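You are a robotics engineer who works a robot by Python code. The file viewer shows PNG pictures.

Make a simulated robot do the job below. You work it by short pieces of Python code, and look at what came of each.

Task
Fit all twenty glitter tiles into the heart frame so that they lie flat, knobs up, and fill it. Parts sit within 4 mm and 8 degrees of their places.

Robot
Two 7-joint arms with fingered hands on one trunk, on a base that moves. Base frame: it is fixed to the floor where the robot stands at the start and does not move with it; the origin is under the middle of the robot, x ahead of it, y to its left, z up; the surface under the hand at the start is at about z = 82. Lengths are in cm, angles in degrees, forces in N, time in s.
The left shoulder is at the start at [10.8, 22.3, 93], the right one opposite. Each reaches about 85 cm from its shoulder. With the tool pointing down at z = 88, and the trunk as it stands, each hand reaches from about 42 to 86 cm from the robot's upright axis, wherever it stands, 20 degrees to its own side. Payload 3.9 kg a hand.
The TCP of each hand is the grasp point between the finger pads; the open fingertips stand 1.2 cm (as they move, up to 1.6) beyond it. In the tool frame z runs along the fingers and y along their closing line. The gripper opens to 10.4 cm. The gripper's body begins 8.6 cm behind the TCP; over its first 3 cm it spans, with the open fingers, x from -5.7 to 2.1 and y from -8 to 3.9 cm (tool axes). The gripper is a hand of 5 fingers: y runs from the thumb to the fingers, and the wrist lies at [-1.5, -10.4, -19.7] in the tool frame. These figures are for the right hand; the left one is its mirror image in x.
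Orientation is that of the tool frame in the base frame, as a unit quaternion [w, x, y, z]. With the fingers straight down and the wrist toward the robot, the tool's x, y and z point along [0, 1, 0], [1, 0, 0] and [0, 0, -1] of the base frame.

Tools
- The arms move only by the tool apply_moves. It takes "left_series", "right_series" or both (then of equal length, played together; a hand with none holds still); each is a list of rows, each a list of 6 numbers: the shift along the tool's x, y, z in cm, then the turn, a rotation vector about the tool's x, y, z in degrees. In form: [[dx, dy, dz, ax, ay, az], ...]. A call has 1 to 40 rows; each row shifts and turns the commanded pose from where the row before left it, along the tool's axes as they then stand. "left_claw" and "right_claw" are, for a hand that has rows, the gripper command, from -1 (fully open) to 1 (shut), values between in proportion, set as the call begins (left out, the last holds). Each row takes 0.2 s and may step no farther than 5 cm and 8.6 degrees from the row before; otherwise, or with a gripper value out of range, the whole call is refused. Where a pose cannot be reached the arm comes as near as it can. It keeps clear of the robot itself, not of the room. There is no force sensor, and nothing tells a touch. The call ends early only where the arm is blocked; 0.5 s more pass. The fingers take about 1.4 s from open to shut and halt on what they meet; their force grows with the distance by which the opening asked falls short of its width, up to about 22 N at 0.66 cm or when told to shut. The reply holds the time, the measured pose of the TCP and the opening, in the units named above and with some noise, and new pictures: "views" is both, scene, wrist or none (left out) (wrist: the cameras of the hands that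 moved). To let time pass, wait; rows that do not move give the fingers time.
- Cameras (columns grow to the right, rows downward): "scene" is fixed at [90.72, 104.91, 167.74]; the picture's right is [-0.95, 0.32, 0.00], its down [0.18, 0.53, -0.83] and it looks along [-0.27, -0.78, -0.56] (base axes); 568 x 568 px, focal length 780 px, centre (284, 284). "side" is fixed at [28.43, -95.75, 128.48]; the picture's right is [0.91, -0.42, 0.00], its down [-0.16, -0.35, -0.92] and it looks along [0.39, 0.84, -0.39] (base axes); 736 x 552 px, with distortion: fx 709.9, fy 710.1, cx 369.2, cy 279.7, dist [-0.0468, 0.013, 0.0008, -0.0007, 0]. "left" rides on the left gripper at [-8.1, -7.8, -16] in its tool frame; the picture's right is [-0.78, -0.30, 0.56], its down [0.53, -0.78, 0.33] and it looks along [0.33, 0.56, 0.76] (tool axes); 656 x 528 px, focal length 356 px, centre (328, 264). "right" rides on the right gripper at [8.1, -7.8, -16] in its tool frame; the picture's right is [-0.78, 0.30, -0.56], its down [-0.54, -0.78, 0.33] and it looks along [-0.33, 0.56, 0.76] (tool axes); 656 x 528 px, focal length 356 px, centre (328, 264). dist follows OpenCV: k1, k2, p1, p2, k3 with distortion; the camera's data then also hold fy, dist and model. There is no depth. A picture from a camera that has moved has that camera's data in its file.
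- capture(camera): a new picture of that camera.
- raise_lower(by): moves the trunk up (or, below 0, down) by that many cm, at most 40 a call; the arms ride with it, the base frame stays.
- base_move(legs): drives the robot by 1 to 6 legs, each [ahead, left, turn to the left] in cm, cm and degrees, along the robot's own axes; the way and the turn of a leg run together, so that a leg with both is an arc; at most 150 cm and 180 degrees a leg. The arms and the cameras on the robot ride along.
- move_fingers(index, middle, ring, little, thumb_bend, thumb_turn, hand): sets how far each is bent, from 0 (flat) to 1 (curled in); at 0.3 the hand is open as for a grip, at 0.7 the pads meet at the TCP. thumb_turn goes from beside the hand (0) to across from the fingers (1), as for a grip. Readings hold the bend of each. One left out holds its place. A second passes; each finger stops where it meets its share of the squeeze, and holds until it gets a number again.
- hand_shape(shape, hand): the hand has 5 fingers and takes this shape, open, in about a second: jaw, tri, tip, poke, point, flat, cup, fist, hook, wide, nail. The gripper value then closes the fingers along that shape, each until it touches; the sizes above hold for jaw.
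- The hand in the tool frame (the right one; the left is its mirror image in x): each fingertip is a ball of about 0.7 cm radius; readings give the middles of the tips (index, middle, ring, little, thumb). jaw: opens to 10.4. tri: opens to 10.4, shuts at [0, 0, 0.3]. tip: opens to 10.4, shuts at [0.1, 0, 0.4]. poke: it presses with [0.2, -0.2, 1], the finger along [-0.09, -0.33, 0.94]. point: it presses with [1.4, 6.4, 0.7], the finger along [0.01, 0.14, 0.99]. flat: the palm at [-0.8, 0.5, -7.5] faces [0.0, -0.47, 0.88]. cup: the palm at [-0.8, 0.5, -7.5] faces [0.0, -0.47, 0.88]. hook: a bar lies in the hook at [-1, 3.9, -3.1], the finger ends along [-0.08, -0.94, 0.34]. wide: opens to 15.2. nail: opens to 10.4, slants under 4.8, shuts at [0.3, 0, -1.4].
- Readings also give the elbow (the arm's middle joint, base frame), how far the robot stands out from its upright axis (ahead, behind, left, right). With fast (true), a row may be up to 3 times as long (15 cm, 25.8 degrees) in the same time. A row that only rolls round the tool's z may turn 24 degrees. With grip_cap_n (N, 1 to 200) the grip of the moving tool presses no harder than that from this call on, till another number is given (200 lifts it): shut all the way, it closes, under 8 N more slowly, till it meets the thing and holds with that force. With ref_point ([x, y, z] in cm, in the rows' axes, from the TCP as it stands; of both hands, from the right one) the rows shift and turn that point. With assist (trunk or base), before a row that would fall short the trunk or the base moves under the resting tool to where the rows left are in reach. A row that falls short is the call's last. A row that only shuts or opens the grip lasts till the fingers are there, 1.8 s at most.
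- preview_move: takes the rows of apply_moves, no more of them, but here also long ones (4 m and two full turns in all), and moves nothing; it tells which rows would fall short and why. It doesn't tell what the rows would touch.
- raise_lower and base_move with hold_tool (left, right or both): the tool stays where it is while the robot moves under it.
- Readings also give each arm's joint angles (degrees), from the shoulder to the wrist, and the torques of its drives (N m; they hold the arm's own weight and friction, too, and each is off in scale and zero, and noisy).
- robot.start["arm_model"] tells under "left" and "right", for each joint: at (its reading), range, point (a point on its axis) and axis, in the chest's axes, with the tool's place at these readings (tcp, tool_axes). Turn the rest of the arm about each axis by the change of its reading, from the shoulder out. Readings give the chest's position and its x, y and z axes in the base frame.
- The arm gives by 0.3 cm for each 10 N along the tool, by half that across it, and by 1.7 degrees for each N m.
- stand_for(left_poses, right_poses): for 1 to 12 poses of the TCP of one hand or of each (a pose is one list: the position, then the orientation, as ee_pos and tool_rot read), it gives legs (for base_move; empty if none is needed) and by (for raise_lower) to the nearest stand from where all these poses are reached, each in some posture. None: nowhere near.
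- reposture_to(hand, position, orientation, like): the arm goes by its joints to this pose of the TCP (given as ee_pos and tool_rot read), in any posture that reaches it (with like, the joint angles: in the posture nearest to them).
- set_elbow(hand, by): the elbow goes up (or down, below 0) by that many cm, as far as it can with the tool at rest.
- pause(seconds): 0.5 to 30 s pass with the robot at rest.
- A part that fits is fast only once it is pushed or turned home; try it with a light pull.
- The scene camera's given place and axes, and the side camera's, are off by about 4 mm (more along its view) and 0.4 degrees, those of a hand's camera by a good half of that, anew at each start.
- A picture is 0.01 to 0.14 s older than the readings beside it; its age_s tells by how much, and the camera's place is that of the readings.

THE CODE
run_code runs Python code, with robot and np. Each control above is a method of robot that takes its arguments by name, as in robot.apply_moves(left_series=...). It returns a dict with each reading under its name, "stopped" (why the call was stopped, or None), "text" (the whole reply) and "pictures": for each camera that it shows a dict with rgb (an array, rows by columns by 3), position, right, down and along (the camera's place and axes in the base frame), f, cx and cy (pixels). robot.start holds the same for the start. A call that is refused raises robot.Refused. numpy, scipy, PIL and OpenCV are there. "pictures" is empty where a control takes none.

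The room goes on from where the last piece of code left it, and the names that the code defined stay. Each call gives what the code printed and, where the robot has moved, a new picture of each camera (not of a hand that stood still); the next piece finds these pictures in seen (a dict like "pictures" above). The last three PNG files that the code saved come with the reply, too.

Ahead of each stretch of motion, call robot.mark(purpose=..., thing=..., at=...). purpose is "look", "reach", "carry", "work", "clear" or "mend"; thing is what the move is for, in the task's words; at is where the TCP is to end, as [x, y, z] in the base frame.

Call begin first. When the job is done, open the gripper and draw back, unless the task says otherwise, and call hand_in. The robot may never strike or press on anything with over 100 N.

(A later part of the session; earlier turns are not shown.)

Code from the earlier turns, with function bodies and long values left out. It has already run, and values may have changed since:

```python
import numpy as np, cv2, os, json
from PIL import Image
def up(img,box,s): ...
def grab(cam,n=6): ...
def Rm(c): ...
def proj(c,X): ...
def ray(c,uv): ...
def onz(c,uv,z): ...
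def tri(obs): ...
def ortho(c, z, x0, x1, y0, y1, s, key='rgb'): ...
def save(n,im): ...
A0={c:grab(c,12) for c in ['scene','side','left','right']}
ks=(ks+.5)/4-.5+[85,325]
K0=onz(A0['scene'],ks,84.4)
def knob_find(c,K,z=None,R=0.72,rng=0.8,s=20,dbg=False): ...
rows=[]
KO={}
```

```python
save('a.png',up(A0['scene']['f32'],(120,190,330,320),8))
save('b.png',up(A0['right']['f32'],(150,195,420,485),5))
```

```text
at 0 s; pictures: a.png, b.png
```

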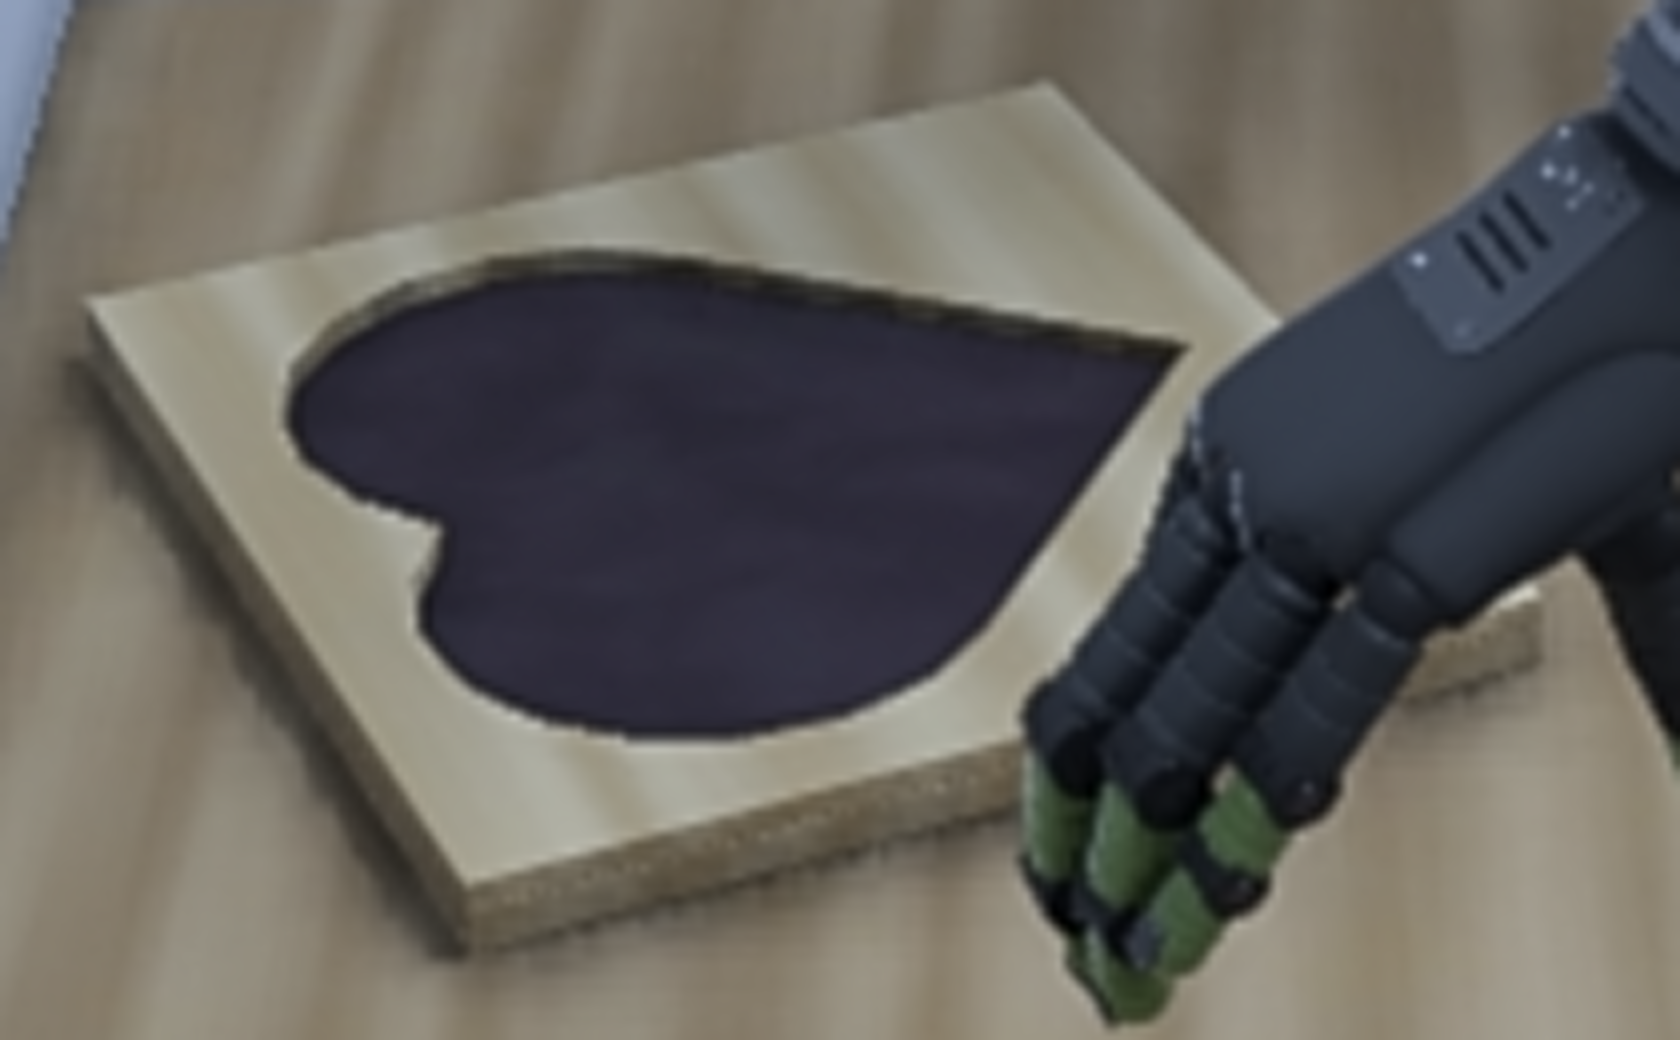

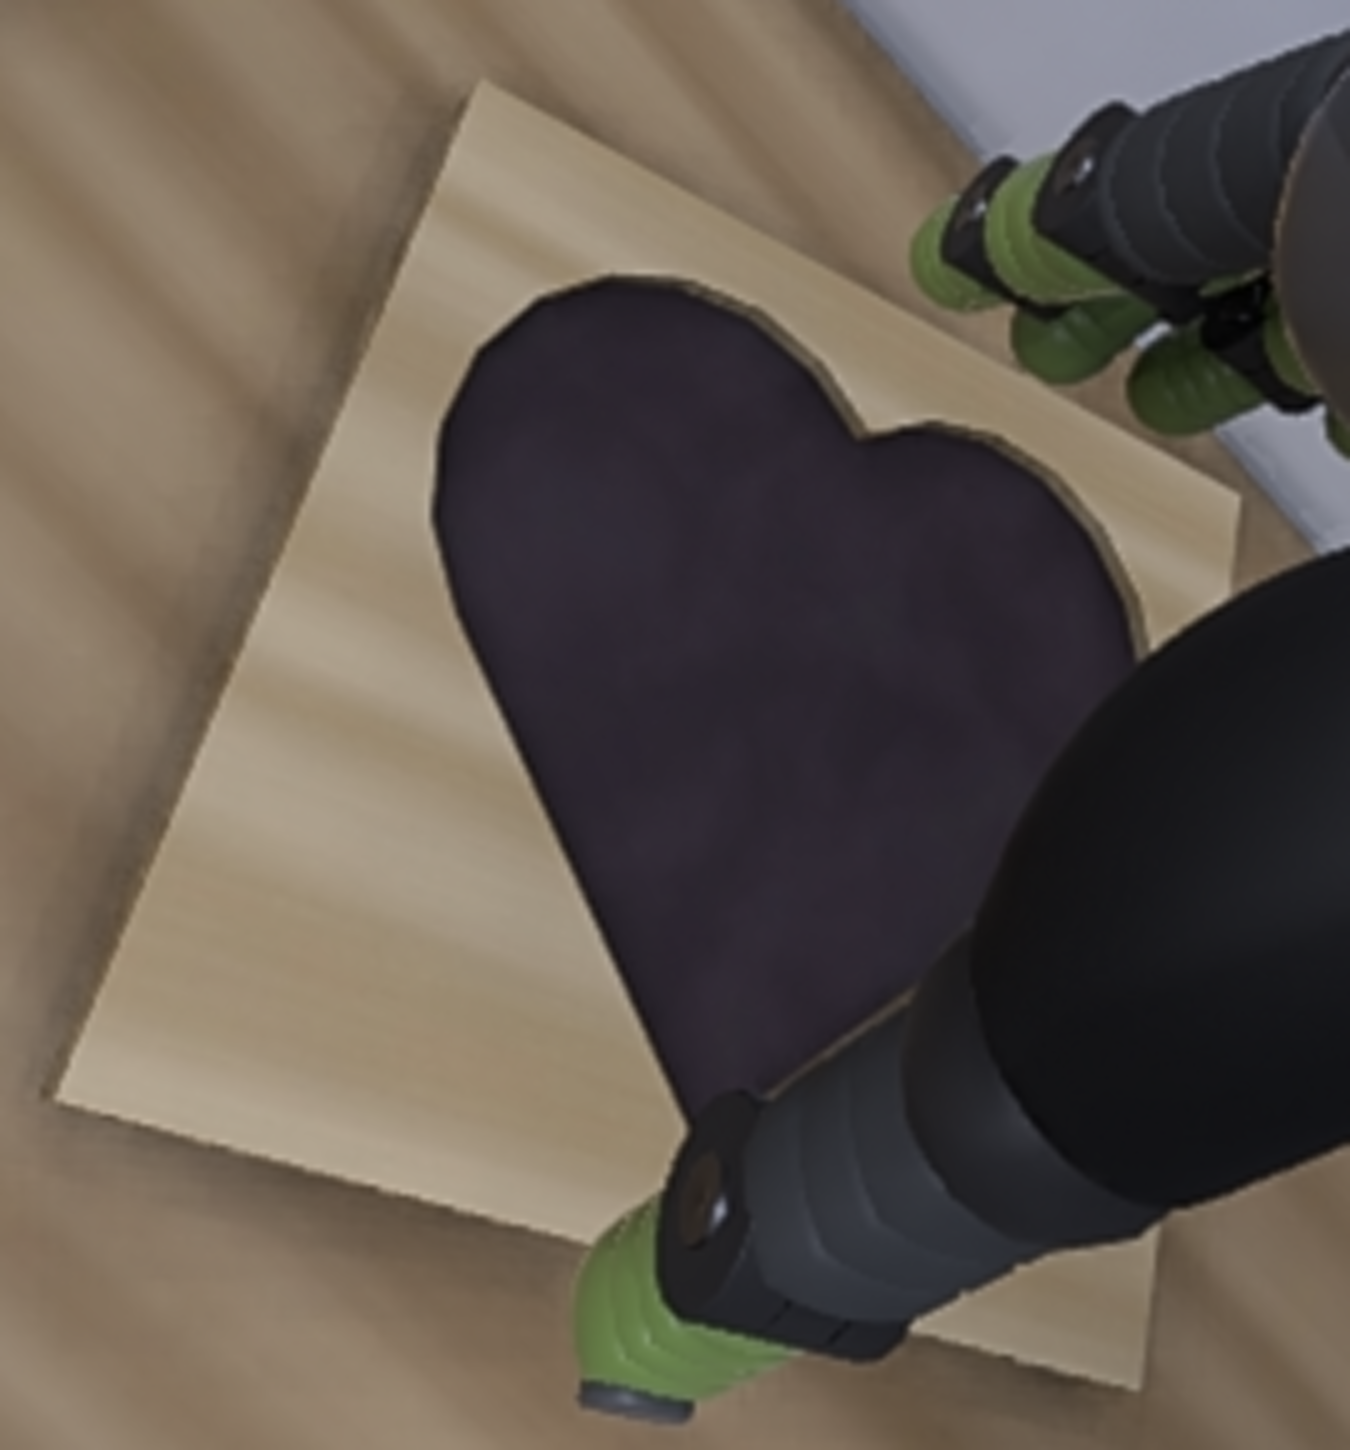

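```python
from scipy.optimize import least_squares
from scipy.spatial.transform import Rotation as Rot
def U(p,box,s): return (np.array(p,float)+.5)/s-.5+np.array(box[:2])
FO={}
bs=(120,190);br=(150,195);bd=(200,300)
# corners: 0 far-left(+x,+y) 1 far-right 2 near-right 3 near-left 4 tip 5 notch
for i,p in enumerate([(470,886),(82,300),(1047,79),(1543,595),(1190,345),(443,524)]): FO['scene',i]=U(p,bs,8)
for i,p in {0:(482,78),1:(1243,495),2:(1141,1392),3:(52,1100),5:(865,432)}.items(): FO['right',i]=U(p,br,5)
for i,p in enumerate([(978,46),(1722,539),(622,978),(59,302),(401,553),(1160,310)]): FO['side',i]=U(p,bd,5)
cams=['scene','side','left','right']
def adj(c,d):
    q=dict(c); R=Rm(c); R2=Rot.from_rotvec(np.radians(d[3:6])).as_matrix()@R
    q['right'],q['down'],q['along']=R2; q['position']=c['position']+d[:3]@R
    return q
for c in A0.values():
    if not c.get('half'): c['cx']-=.5;c['cy']-=.5;c['half']=True
F0=np.array([tri([(A0[c],FO[c,i]) for c in cams if (c,i) in FO])[0] for i in range(6)])
def res(p,show=False):
    cs={c:adj(A0[c],p[6*k:6*k+6]) for k,c in enumerate(cams)}
    zk,zf=p[24:26]; K=np.c_[p[26:66].reshape(20,2),np.full(20,zk)]; F=np.c_[p[66:78].reshape(6,2),np.full(6,zf)]
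    r=[]
    for (c,i),v in KO.items():
        if v[1]<30: continue
        e=proj(cs[c],K[i])-v[0]
        if c=='side': e=e-[0,p[78]]
        if c=='scene': e=e-[0,p[79]]
        r+=list(e/0.2)
        if show and np.abs(e).max()>.35: print(c,i,e.round(2))
    for (c,i),v in FO.items():
        e=proj(cs[c],F[i])-v; r+=list(e/0.3)
        if show: print('F',c,i,e.round(2))
    for k,c in enumerate(cams):
        s=[.3,.3,.5,.3,.3,.3] if k<2 else [.17,.17,.25,.2,.2,.2]
        r+=list(p[6*k:6*k+6]/s)
    r+=[p[78]/.5,p[79]/.2]
    if show: return cs,K,F
    return np.array(r)
p0=np.r_[np.zeros(24),84.4,84.3,K0[:,:2].ravel(),F0[:,:2].ravel(),0,0]
s=least_squares(res,p0); C0,K1,F1=res(s.x,True)
print(s.x[:24].reshape(4,6).round(2),s.x[24:26],s.x[78:],s.cost)
cov=np.linalg.inv(s.jac.T@s.jac); print(np.sqrt(np.diag(cov))[24:28])
print(K1.round(2));print(F1.round(2))
print([np.linalg.norm(F1[i]-F1[(i+1)%4]).round(2) for i in range(4)],np.linalg.norm(F1[0]-F1[2]),np.linalg.norm(F1[1]-F1[3]))
G=np.array([[1,i//5,i%5] for i in range(20)]); co=np.linalg.lstsq(G,K1[:,:2],rcond=None)[0]; print(co,np.linalg.norm(co[1:],axis=1),(K1[:,:2]-G@co).round(2).T)
```

```text
side 7 [-0.06  0.36]
F scene 0 [-0.37 -0.37]
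F scene 1 [ 0.2  -0.15]
F scene 2 [0.13 0.31]
F scene 3 [-0.1  -0.07]
F scene 4 [ 0.26 -0.12]
F scene 5 [-0.38  0.44]
F right 0 [-0.61  0.13]
F right 1 [-0.2   0.06]
F right 2 [-0.16 -0.12]
F right 3 [0.11 0.  ]
F right 5 [ 0.8  -0.02]
F side 0 [0.21 0.36]
F side 1 [ 0.18 -0.12]
F side 2 [0.05 0.27]
F side 3 [-0.19 -0.29]
F side 4 [ 0.14 -0.06]
F side 5 [-0.63 -0.24]
[[-0.07  0.02  0.47 -0.04 -0.07 -0.26]
 [ 0.12 -0.3  -0.87  0.26  0.1  -0.09]
 [-0.05  0.24 -0.13  0.05  0.06  0.02]
 [ 0.03 -0.1   0.38 -0.07  0.01 -0.21]] [84.45924387 84.32866848] [ 0.26577618 -0.02546423] 38.621522602658466
[0.17163576 0.17711918 0.14967742 0.1326688 ]
[[77.73  1.35 84.46]
 [69.39  3.92 84.46]
 [61.03  6.49 84.46]
 [52.69  9.06 84.46]
 [44.33 11.64 84.46]
 [80.2   9.32 84.46]
 [71.84 11.88 84.46]
 [63.48 14.47 84.46]
 [55.14 17.04 84.46]
 [46.8  19.64 84.46]
 [82.64 17.29 84.46]
 [74.28 19.86 84.46]
 [65.95 22.42 84.46]
 [57.59 24.99 84.46]
 [49.23 27.57 84.46]
 [85.1  25.25 84.46]
 [76.74 27.82 84.46]
 [68.39 30.39 84.46]
 [60.03 32.95 84.46]
 [51.7  35.52 84.46]]
[[ 70.82 -13.33  84.33]
 [ 74.51 -43.3   84.33]
 [ 46.58 -46.55  84.33]
 [ 42.98 -16.68  84.33]
 [ 47.32 -31.2   84.33]
 [ 68.04 -28.8   84.33]]
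[np.float64(30.2), np.float64(28.12), np.float64(30.08), np.float64(28.04)] 41.11862995815473 41.268524116178185
[[77.73760506  1.35433127]
 [ 2.45187934  7.96435064]
 [-8.35073752  2.57149188]] [8.33322227 8.73769922] [[-0.01  0.   -0.01  0.   -0.    0.01  0.   -0.01  0.01  0.01  0.   -0.01
   0.01  0.01 -0.01  0.    0.   -0.   -0.01  0.01]
 [-0.   -0.01 -0.01 -0.01 -0.01  0.01 -0.01  0.    0.    0.04  0.01  0.
  -0.   -0.    0.    0.01 -0.   -0.   -0.01 -0.01]]
at 0 s; pictures: none, as the robot has not moved
```

```python
def crop(c,K,z,h=4.5,s=30,key='f32'): return ortho(c,z,K[0]-h,K[0]+h,K[1]-h,K[1]+h,s,key)
for i in [0,1,2,5,6]:
    out=[]
    for z in np.arange(82.6,83.7,0.05):
        a=crop(C0['left'],K1[i],z,2.2,20).mean(2); b=crop(C0['right'],K1[i],z,2.2,20).mean(2)
        f=lambda g:cv2.GaussianBlur(g,(0,0),1.5)-cv2.GaussianBlur(g,(0,0),4)
        a=f(a);b=f(b); yy,xx=np.mgrid[:88,:88]; m=np.hypot(yy-44+12,xx-44)>30
        out.append((np.corrcoef(a[m],b[m])[0,1].round(2),z.round(2)))
    print(i,sorted(out)[-3:])
ZT=83.1
def sheet(ids,cn,z):
    return np.hstack([crop(C0[cn],K1[i],z,4.5,36) for i in ids])
save('a.png',np.vstack([sheet(range(0,5),'left',ZT),sheet(range(0,5),'scene',ZT),sheet(range(5,10),'left',ZT),sheet(range(5,10),'scene',ZT)]))
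save('b.png',np.vstack([sheet(range(10,15),'left',ZT),sheet(range(10,15),'scene',ZT),sheet(range(15,20),'left',ZT),sheet(range(15,20),'scene',ZT)]))
```

```text
0 [(np.float64(0.79), np.float64(83.4)), (np.float64(0.8), np.float64(83.5)), (np.float64(0.81), np.float64(83.45))]
1 [(np.float64(0.86), np.float64(83.4)), (np.float64(0.86), np.float64(83.5)), (np.float64(0.88), np.float64(83.45))]
2 [(np.float64(0.86), np.float64(83.35)), (np.float64(0.86), np.float64(83.45)), (np.float64(0.88), np.float64(83.4))]
5 [(np.float64(0.62), np.float64(83.4)), (np.float64(0.63), np.float64(83.5)), (np.float64(0.64), np.float64(83.45))]
Traceback (most recent call last):
  File "code7", line 9, in <module>
    out.append((np.corrcoef(a[m],b[m])[0,1].round(2),z.round(2)))
                            ~^^^
IndexError: boolean index did not match indexed array along axis 1; size of axis is 87 but size of corresponding boolean axis is 88
at 0 s; pictures: none, as the robot has not moved
```

```python
def ortho(c,z,x0,x1,y0,y1,s,key='rgb'):
    xs=x1-(np.arange(int(round((x1-x0)*s)))+.5)/s; ys=y1-(np.arange(int(round((y1-y0)*s)))+.5)/s
    X,Y=np.meshgrid(xs,ys,indexing='ij')
    W=np.stack([X,Y,np.full_like(X,z)],-1)
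    uv=proj(c,W).astype(np.float32)
    uv[((W-c['position'])@c['along'])<1]=-100
    return cv2.remap(c[key],uv[...,0],uv[...,1],cv2.INTER_CUBIC)
ZT=83.43
def sheet(ids,cn,z):
    return np.hstack([crop(C0[cn],K1[i],z,4.5,40) for i in ids])
save('a.png',np.vstack([sheet(range(0,5),'left',ZT),sheet(range(0,5),'scene',ZT),sheet(range(5,10),'left',ZT),sheet(range(5,10),'scene',ZT)]))
save('b.png',np.vstack([sheet(range(10,15),'left',ZT),sheet(range(10,15),'scene',ZT),sheet(range(15,20),'left',ZT),sheet(range(15,20),'scene',ZT)]))
```

```text
at 0 s; pictures: a.png, b.png
```

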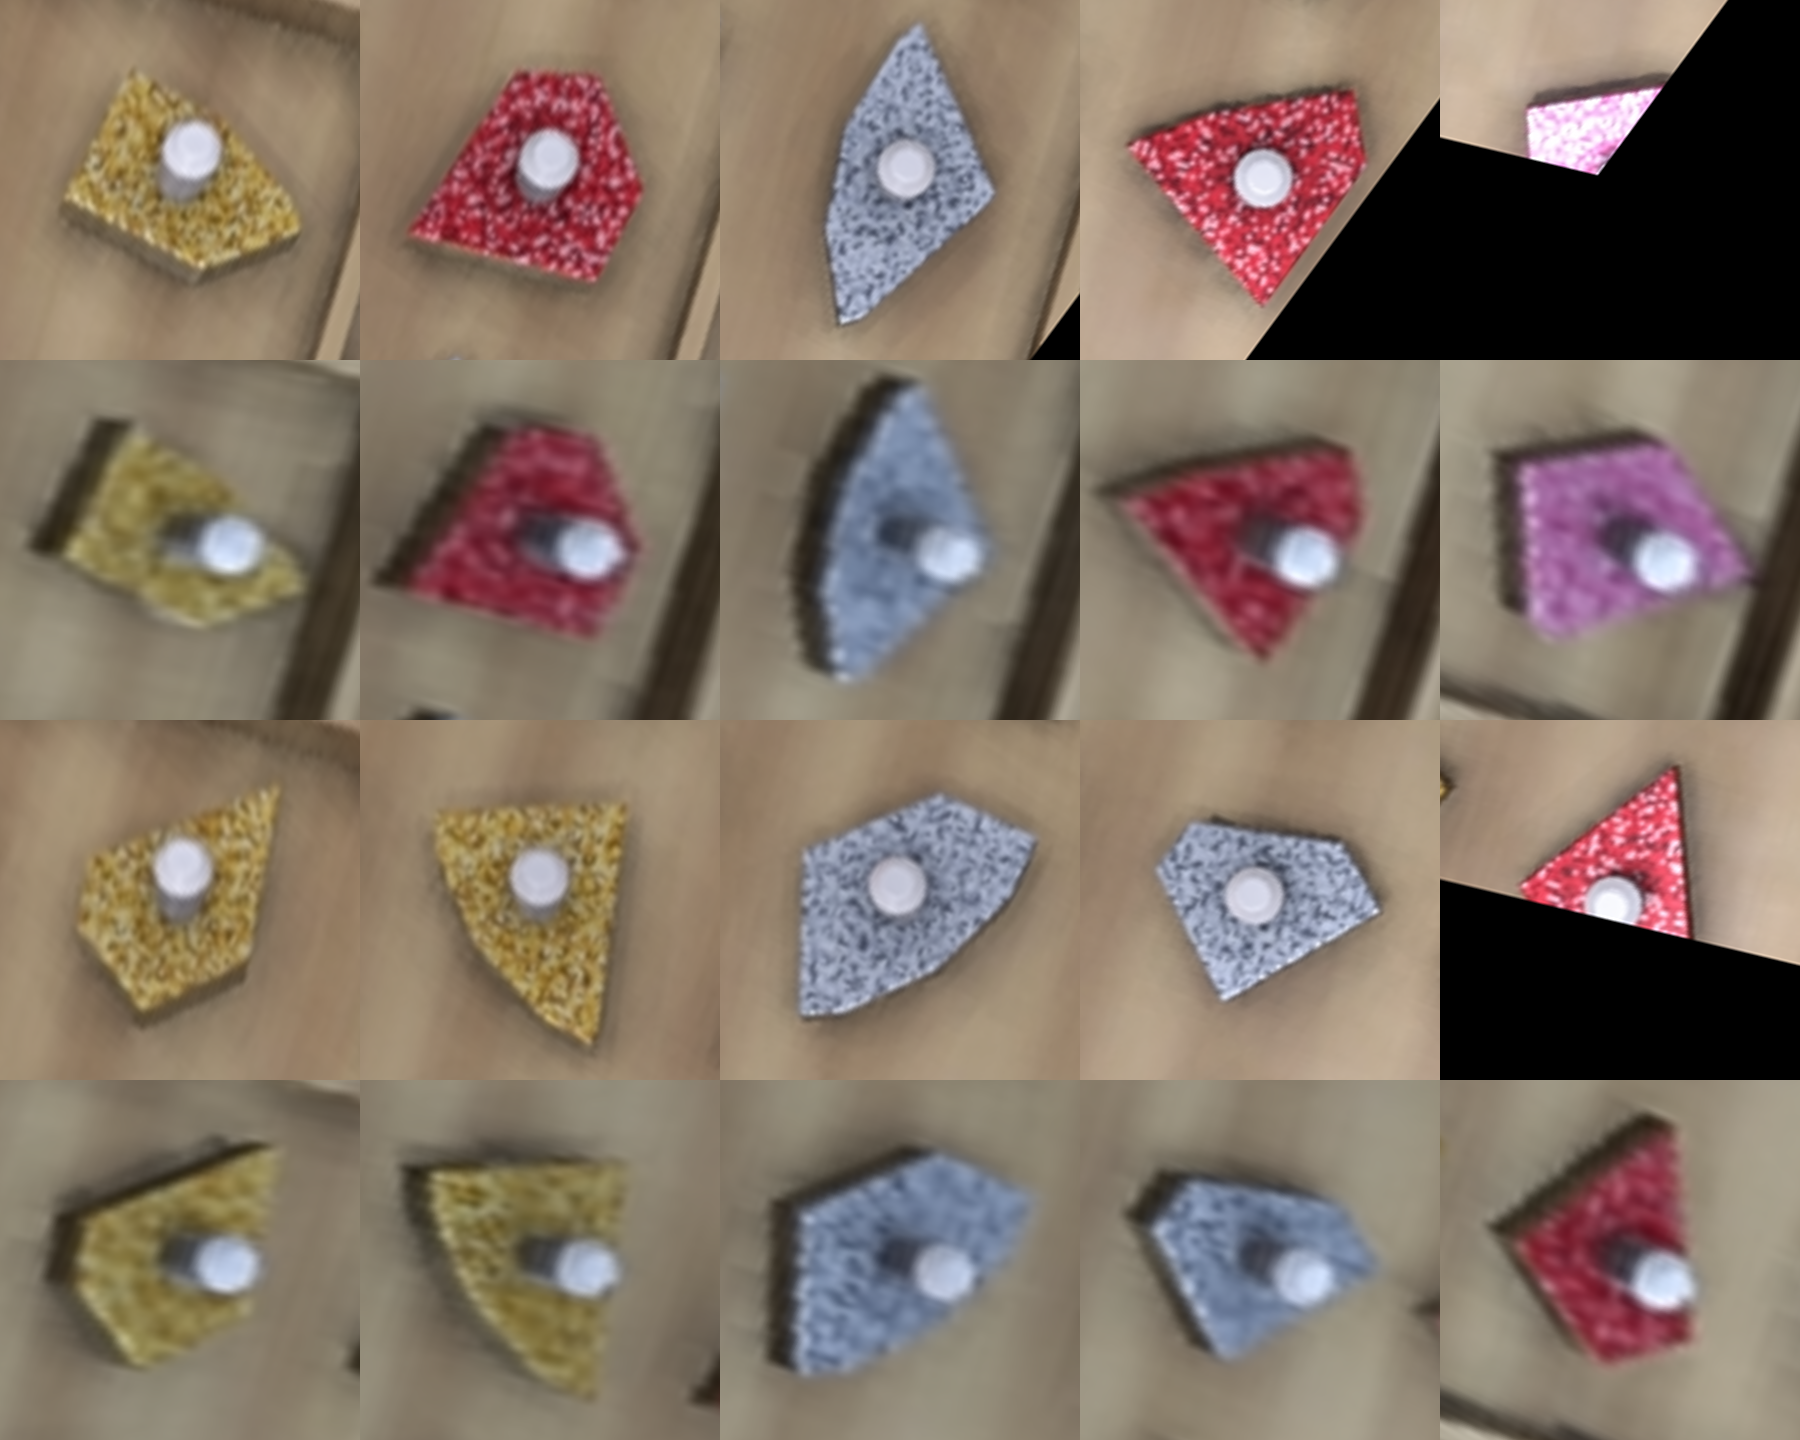

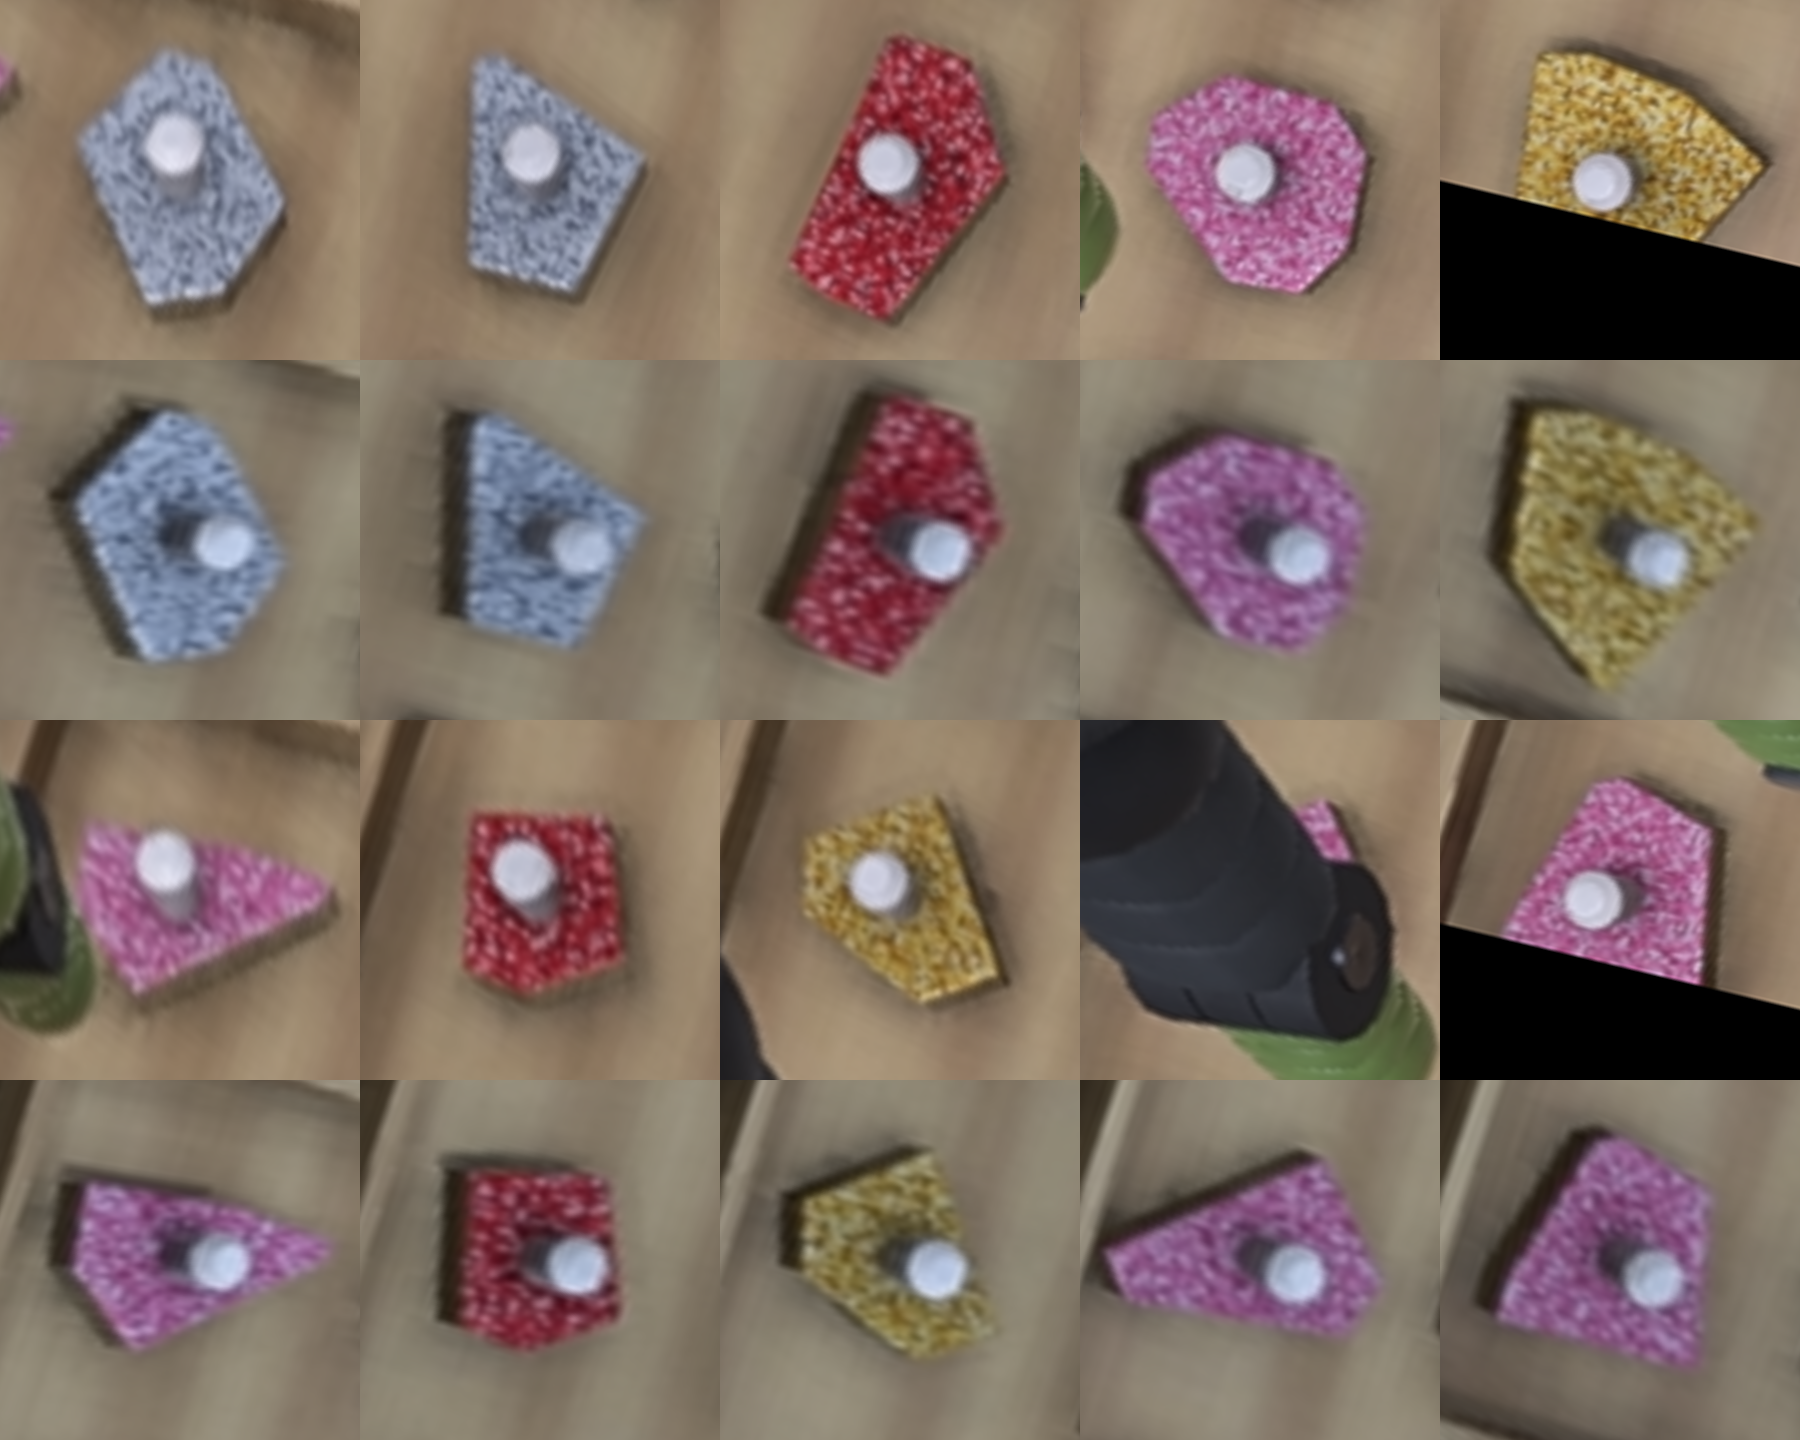

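```python
raw={0:[(133,67),(285,192),(302,232),(200,268),(64,199)],
1:[(516,70),(600,72),(644,187),(598,281),(409,237)],
2:[(921,22),(995,192),(855,322),(840,325),(826,222),(845,125),(900,38)],
3:[(1128,148),(1230,107),(1355,89),(1366,160),(1262,306)],
4:[(1526,466),(1665,446),(1752,578),(1550,640),(1530,612)],
5:[(280,785),(250,953),(142,1010),(78,928),(90,858)],
6:[(434,812),(628,802),(594,1045),(540,1010),(475,940),(445,870)],
7:[(803,852),(940,793),(1037,837),(1010,895),(935,970),(845,1013),(800,1018)],
8:[(1190,822),(1340,842),(1380,910),(1224,1000),(1156,868)],
9:[(1676,766),(1697,980),(1605,1003),(1520,886)],
10:[(167,48),(207,60),(286,200),(225,291),(148,303),(76,143)],
11:[(474,58),(498,54),(646,157),(577,288),(468,265)],
12:[(892,33),(970,58),(1004,172),(888,320),(789,268)],
13:[(1150,122),(1225,72),(1335,103),(1368,152),(1352,245),(1305,293),(1230,283),(1146,160)],
14:[(1538,56),(1590,54),(1685,95),(1765,162),(1605,333),(1512,203)],
15:[(85,820),(210,838),(330,880),(332,895),(133,992),(76,905)],
16:[(472,813),(606,813),(623,960),(527,992),(462,965)],
17:[(803,840),(935,793),(998,975),(922,1003),(803,908)],
18:[(1108,1252),(1322,1160),(1384,1278),(1348,1338),(1125,1298)],
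19:[(1592,1148),(1622,1137),(1712,1192),(1700,1368),(1495,1316)]}
def area(P): return .5*np.sum(P[:,0]*np.roll(P[:,1],-1)-P[:,1]*np.roll(P[:,0],-1))
def cent(P):
    Q=np.roll(P,-1,0); c=P[:,0]*Q[:,1]-P[:,1]*Q[:,0]; return ((P+Q)*c[:,None]).sum(0)/(3*c.sum())
T={}
for i,v in raw.items():
    v=np.array(v,float)%360
    P=np.c_[(179.5-v[:,1])/40,(179.5-v[:,0])/40]
    if area(P)<0:P=P[::-1]
    T[i]=P
    print(i,round(area(P),1),cent(P).round(2),np.linalg.norm(np.roll(P,-1,0)-P,axis=1).round(2))
print(sum(area(P) for P in T.values()),sum(np.linalg.norm(np.roll(P,-1,0)-P,axis=1).sum() for P in T.values()))
ZF=84.33
ims=[ortho(C0[c],ZF,45,73,-44,-15,32,'f32') for c in ['side','right','scene']]
save('a.png',np.hstack(ims[:2])); save('b.png',ims[2])
try:
    import shapely; print(shapely.__version__)
except Exception as e: print(e)
try:
    import matplotlib; print(matplotlib.__version__)
except Exception as e: print(e)
print(os.cpu_count())
```

```text
0 15.5 [-0.06  0.05] [3.81 2.7  1.09 4.92 3.72]
1 19.8 [ 0.03 -0.04] [4.85 2.62 3.08 2.1  4.96]
2 17.7 [ 0.06 -0.01] [2.57 2.47 2.6  0.38 4.78 4.64 0.66]
3 17.5 [ 0.04 -0.02] [4.48 1.8  3.16 2.75 5.18]
4 18.6 [-0.01  0.02] [0.86 5.28 3.95 3.51 3.65]
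5 17.1 [ 0.02 -0.01] [1.78 2.6  3.05 4.27 5.09]
6 18.8 [ 0.06 -0.03] [1.9  2.39 1.61 6.13 4.86 1.48]
7 21.1 [ 0.01 -0.02] [1.13 2.49 2.65 1.6  2.66 3.73 4.15]
8 15.0 [ 0.04 -0.02] [3.71 4.5  1.97 3.78 1.43]
9 15.2 [ 0.04 -0.13] [3.62 2.37 5.38 4.92]
10 20.5 [ 0.   -0.03] [4.39 1.95 2.74 4.02 1.04 3.29]
11 17.2 [ 0.03 -0.01] [2.79 3.7  4.51 0.61 5.18]
12 21.7 [ 0.04 -0.05] [2.8  4.7  2.97 2.05 6.41]
13 21.5 [ 0.01 -0.07] [3.72 1.89 1.68 2.36 1.48 2.86 2.25 0.96]
14 25.6 [ 0.07 -0.01] [4.   5.85 2.61 2.59 1.3  3.73]
15 16.0 [ 0.07 -0.01] [2.6  5.53 0.38 3.18 3.16 2.14]
16 15.2 [ 0.04 -0.02] [1.76 2.53 3.7  3.35 3.81]
17 15.9 [ 0.02 -0.  ] [3.81 2.02 4.81 3.5  1.7 ]
18 18.1 [ 0.02 -0.04] [5.66 1.75 3.33 5.82 1.23]
19 19.9 [ 0.03 -0.07] [5.29 4.41 2.64 0.8  4.85]
367.7937499999999 345.99501586537286
No module named 'shapely'
No module named 'matplotlib'
2
at 0 s; pictures: a.png, b.png
```

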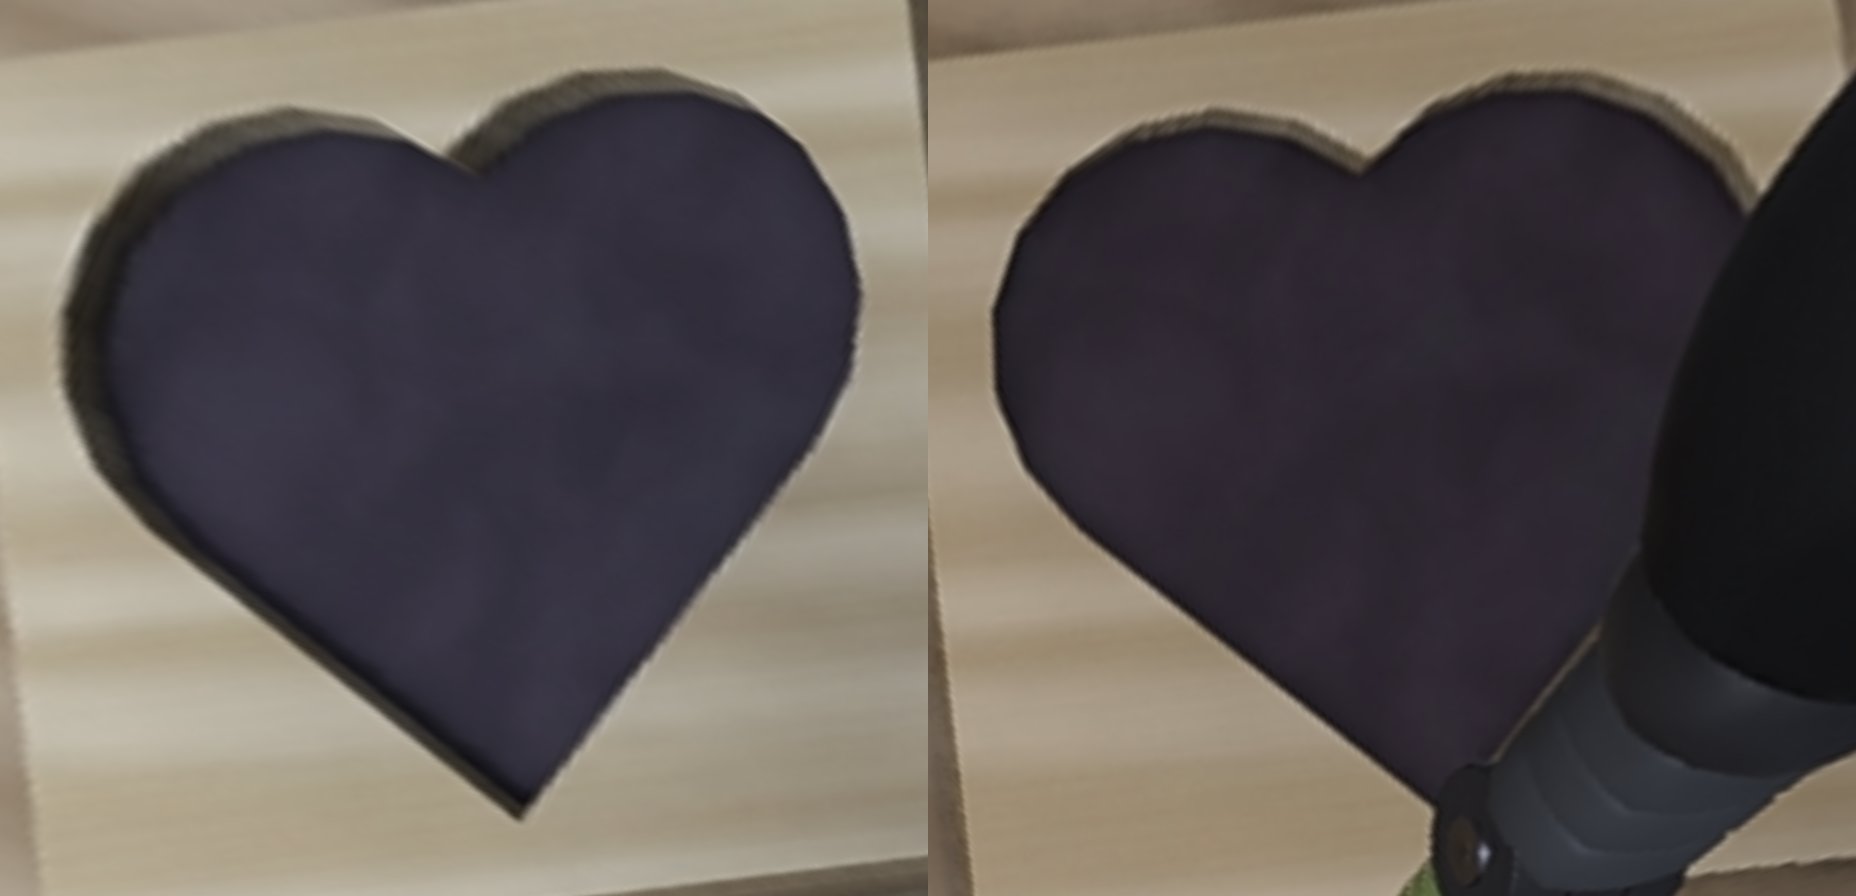

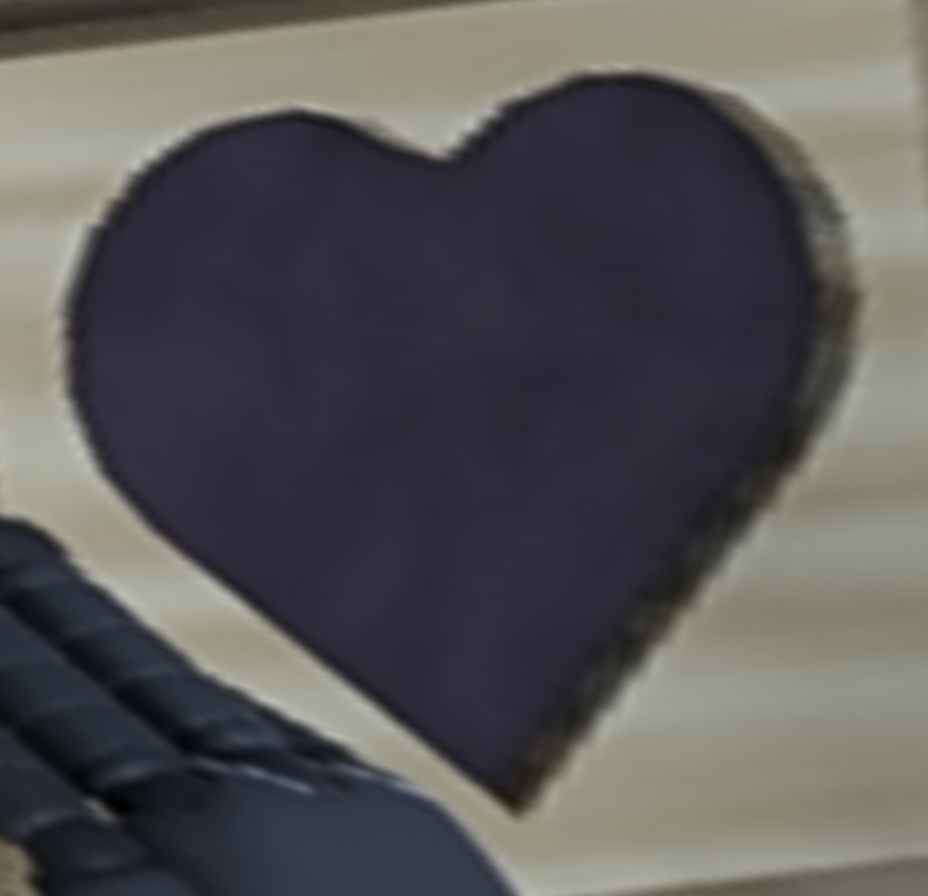

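```python
def px2w(p): p=np.array(p,float); return np.c_[73-(p[:,1]+.5)/32,-15-(p[:,0]+.5)/32]
Lh=px2w(np.array([(1366,156),(1295,118),(1218,108),(1138,124),(1068,170),(1017,233),(992,312),(996,392),(1025,468),(1080,528),(928+520,821)])-[928,0])
Rh=px2w([(441,156),(503,103),(578,72),(660,68),(738,95),(803,146),(845,215),(862,295),(852,375),(815,450),(520,821)])
def R2(a): a=np.radians(a); return np.array([[np.cos(a),-np.sin(a)],[np.sin(a),np.cos(a)]])
def hres(p):
    o=p[:2];a=p[2];H=p[3:].reshape(11,2)
    return np.r_[(H@R2(a).T+o-Lh).ravel(),((H*[1,-1])@R2(a).T+o-Rh).ravel(),10*H[0,1],10*H[-1,1],10*(H[-1,0]+12)]
o0=np.array([59.2,-29.8]); s=least_squares(hres,np.r_[o0,6.7,((Lh-o0)@R2(6.7)).ravel()])
Ho=s.x[:2];Ha=s.x[2];Hh=s.x[3:].reshape(11,2); print(Ho,Ha,np.abs(s.fun).max());print(Hh.round(2))
H=np.vstack([Hh,(Hh*[1,-1])[-2:0:-1]])
if area(H)<0:H=H[::-1]
print(area(H),np.linalg.norm(np.roll(H,-1,0)-H,axis=1).round(2),np.linalg.norm(np.roll(H,-1,0)-H,axis=1).sum())
print((F1[:,:2]-Ho)@R2(Ha))
def offset(P,d):
    E=np.roll(P,-1,0)-P; N=np.c_[E[:,1],-E[:,0]]; N/=np.linalg.norm(N,axis=1)[:,None]
    b=(N*P).sum(1)+d
    return np.array([np.linalg.solve([N[i-1],N[i]],[b[i-1],b[i]]) for i in range(len(P))])
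for d in [.05,.1,.12,.15]: print(d,sum(area(offset(P,d)) for P in T.values()))
def angs(P):
    E=np.roll(P,-1,0)-P; a=np.degrees(np.arctan2(E[:,1],E[:,0])); return 180-((a-np.roll(a,1)+180)%360-180)
print(angs(H).round())
for i,P in T.items():
    Q=offset(P,.1); print(i,' '.join('<%d> %.2f'%(a,l) for a,l in zip(angs(Q),np.linalg.norm(np.roll(Q,-1,0)-Q,axis=1))))
```

```text
[ 59.2491371  -29.88909921] 6.936131405807618 0.10629941454477887
[[  8.93   0.  ]
 [ 10.36   2.14]
 [ 11.     4.53]
 [ 10.81   7.09]
 [  9.66   9.42]
 [  7.87  11.24]
 [  5.54  12.3 ]
 [  3.02  12.5 ]
 [  0.56  11.89]
 [ -1.56  10.43]
 [-12.     0.  ]]
384.41597725177667 [ 2.57  2.48  2.56  2.6   2.56  2.56  2.53  2.53  2.58 14.76 14.76  2.58
  2.53  2.53  2.56  2.56  2.6   2.56  2.48  2.57] 75.43208107079434
[[ 13.48542841  15.03652797]
 [ 13.53269256 -15.16017007]
 [-14.5862136  -15.00884845]
 [-14.55551952  15.07463479]
 [-11.99601917   0.13518578]
 [  8.85388164   0.01766781]]
0.05 385.2860839710609
0.1 403.1635842977063
0.12 410.4224310079281
0.15 421.4262509799361
[248. 161. 161. 158. 162. 159. 160. 161. 160. 169.  90. 169. 160. 161.
 160. 159. 162. 158. 161. 161.]
0 <89> 3.96 <133> 2.85 <86> 1.22 <152> 5.07 <78> 3.95
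1 <70> 5.07 <102> 2.74 <132> 3.19 <112> 2.22 <121> 5.16
2 <159> 2.61 <158> 2.51 <161> 2.72 <86> 0.52 <148> 4.88 <109> 4.83 <76> 0.81
3 <75> 4.65 <135> 1.94 <90> 3.27 <166> 2.90 <71> 5.45
4 <146> 0.96 <108> 5.49 <73> 4.15 <115> 3.66 <96> 3.77
5 <120> 1.88 <132> 2.73 <100> 3.19 <127> 4.49 <58> 5.32
6 <167> 1.93 <160> 2.42 <165> 1.78 <65> 6.41 <79> 5.09 <82> 1.60
7 <82> 1.26 <160> 2.53 <160> 2.69 <159> 1.72 <89> 2.81 <132> 3.84 <114> 4.33
8 <116> 3.88 <87> 4.71 <89> 2.12 <128> 3.89 <118> 1.55
9 <91> 3.78 <111> 2.52 <98> 5.64 <58> 5.20
10 <112> 4.53 <105> 2.07 <132> 2.84 <116> 4.12 <136> 1.15 <117> 3.42
11 <100> 2.94 <105> 3.87 <97> 4.64 <135> 0.73 <101> 5.34
12 <94> 2.97 <100> 4.84 <125> 3.08 <124> 2.19 <95> 6.60
13 <139> 3.80 <131> 1.99 <126> 1.76 <145> 2.43 <136> 1.55 <139> 2.94 <130> 2.35 <129> 1.04
14 <134> 4.16 <78> 6.08 <86> 2.73 <163> 2.62 <154> 1.40 <102> 3.85
15 <140> 2.72 <97> 5.69 <108> 0.51 <116> 3.25 <168> 3.27 <87> 2.28
16 <108> 1.87 <139> 2.65 <101> 3.87 <96> 3.53 <93> 3.97
17 <128> 3.91 <121> 2.18 <91> 5.01 <89> 3.67 <109> 1.82
18 <120> 5.79 <110> 1.87 <121> 3.48 <94> 6.01 <92> 1.38
19 <74> 5.54 <79> 4.59 <117> 2.75 <128> 0.88 <140> 5.02
at 0 s; pictures: none, as the robot has not moved
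```

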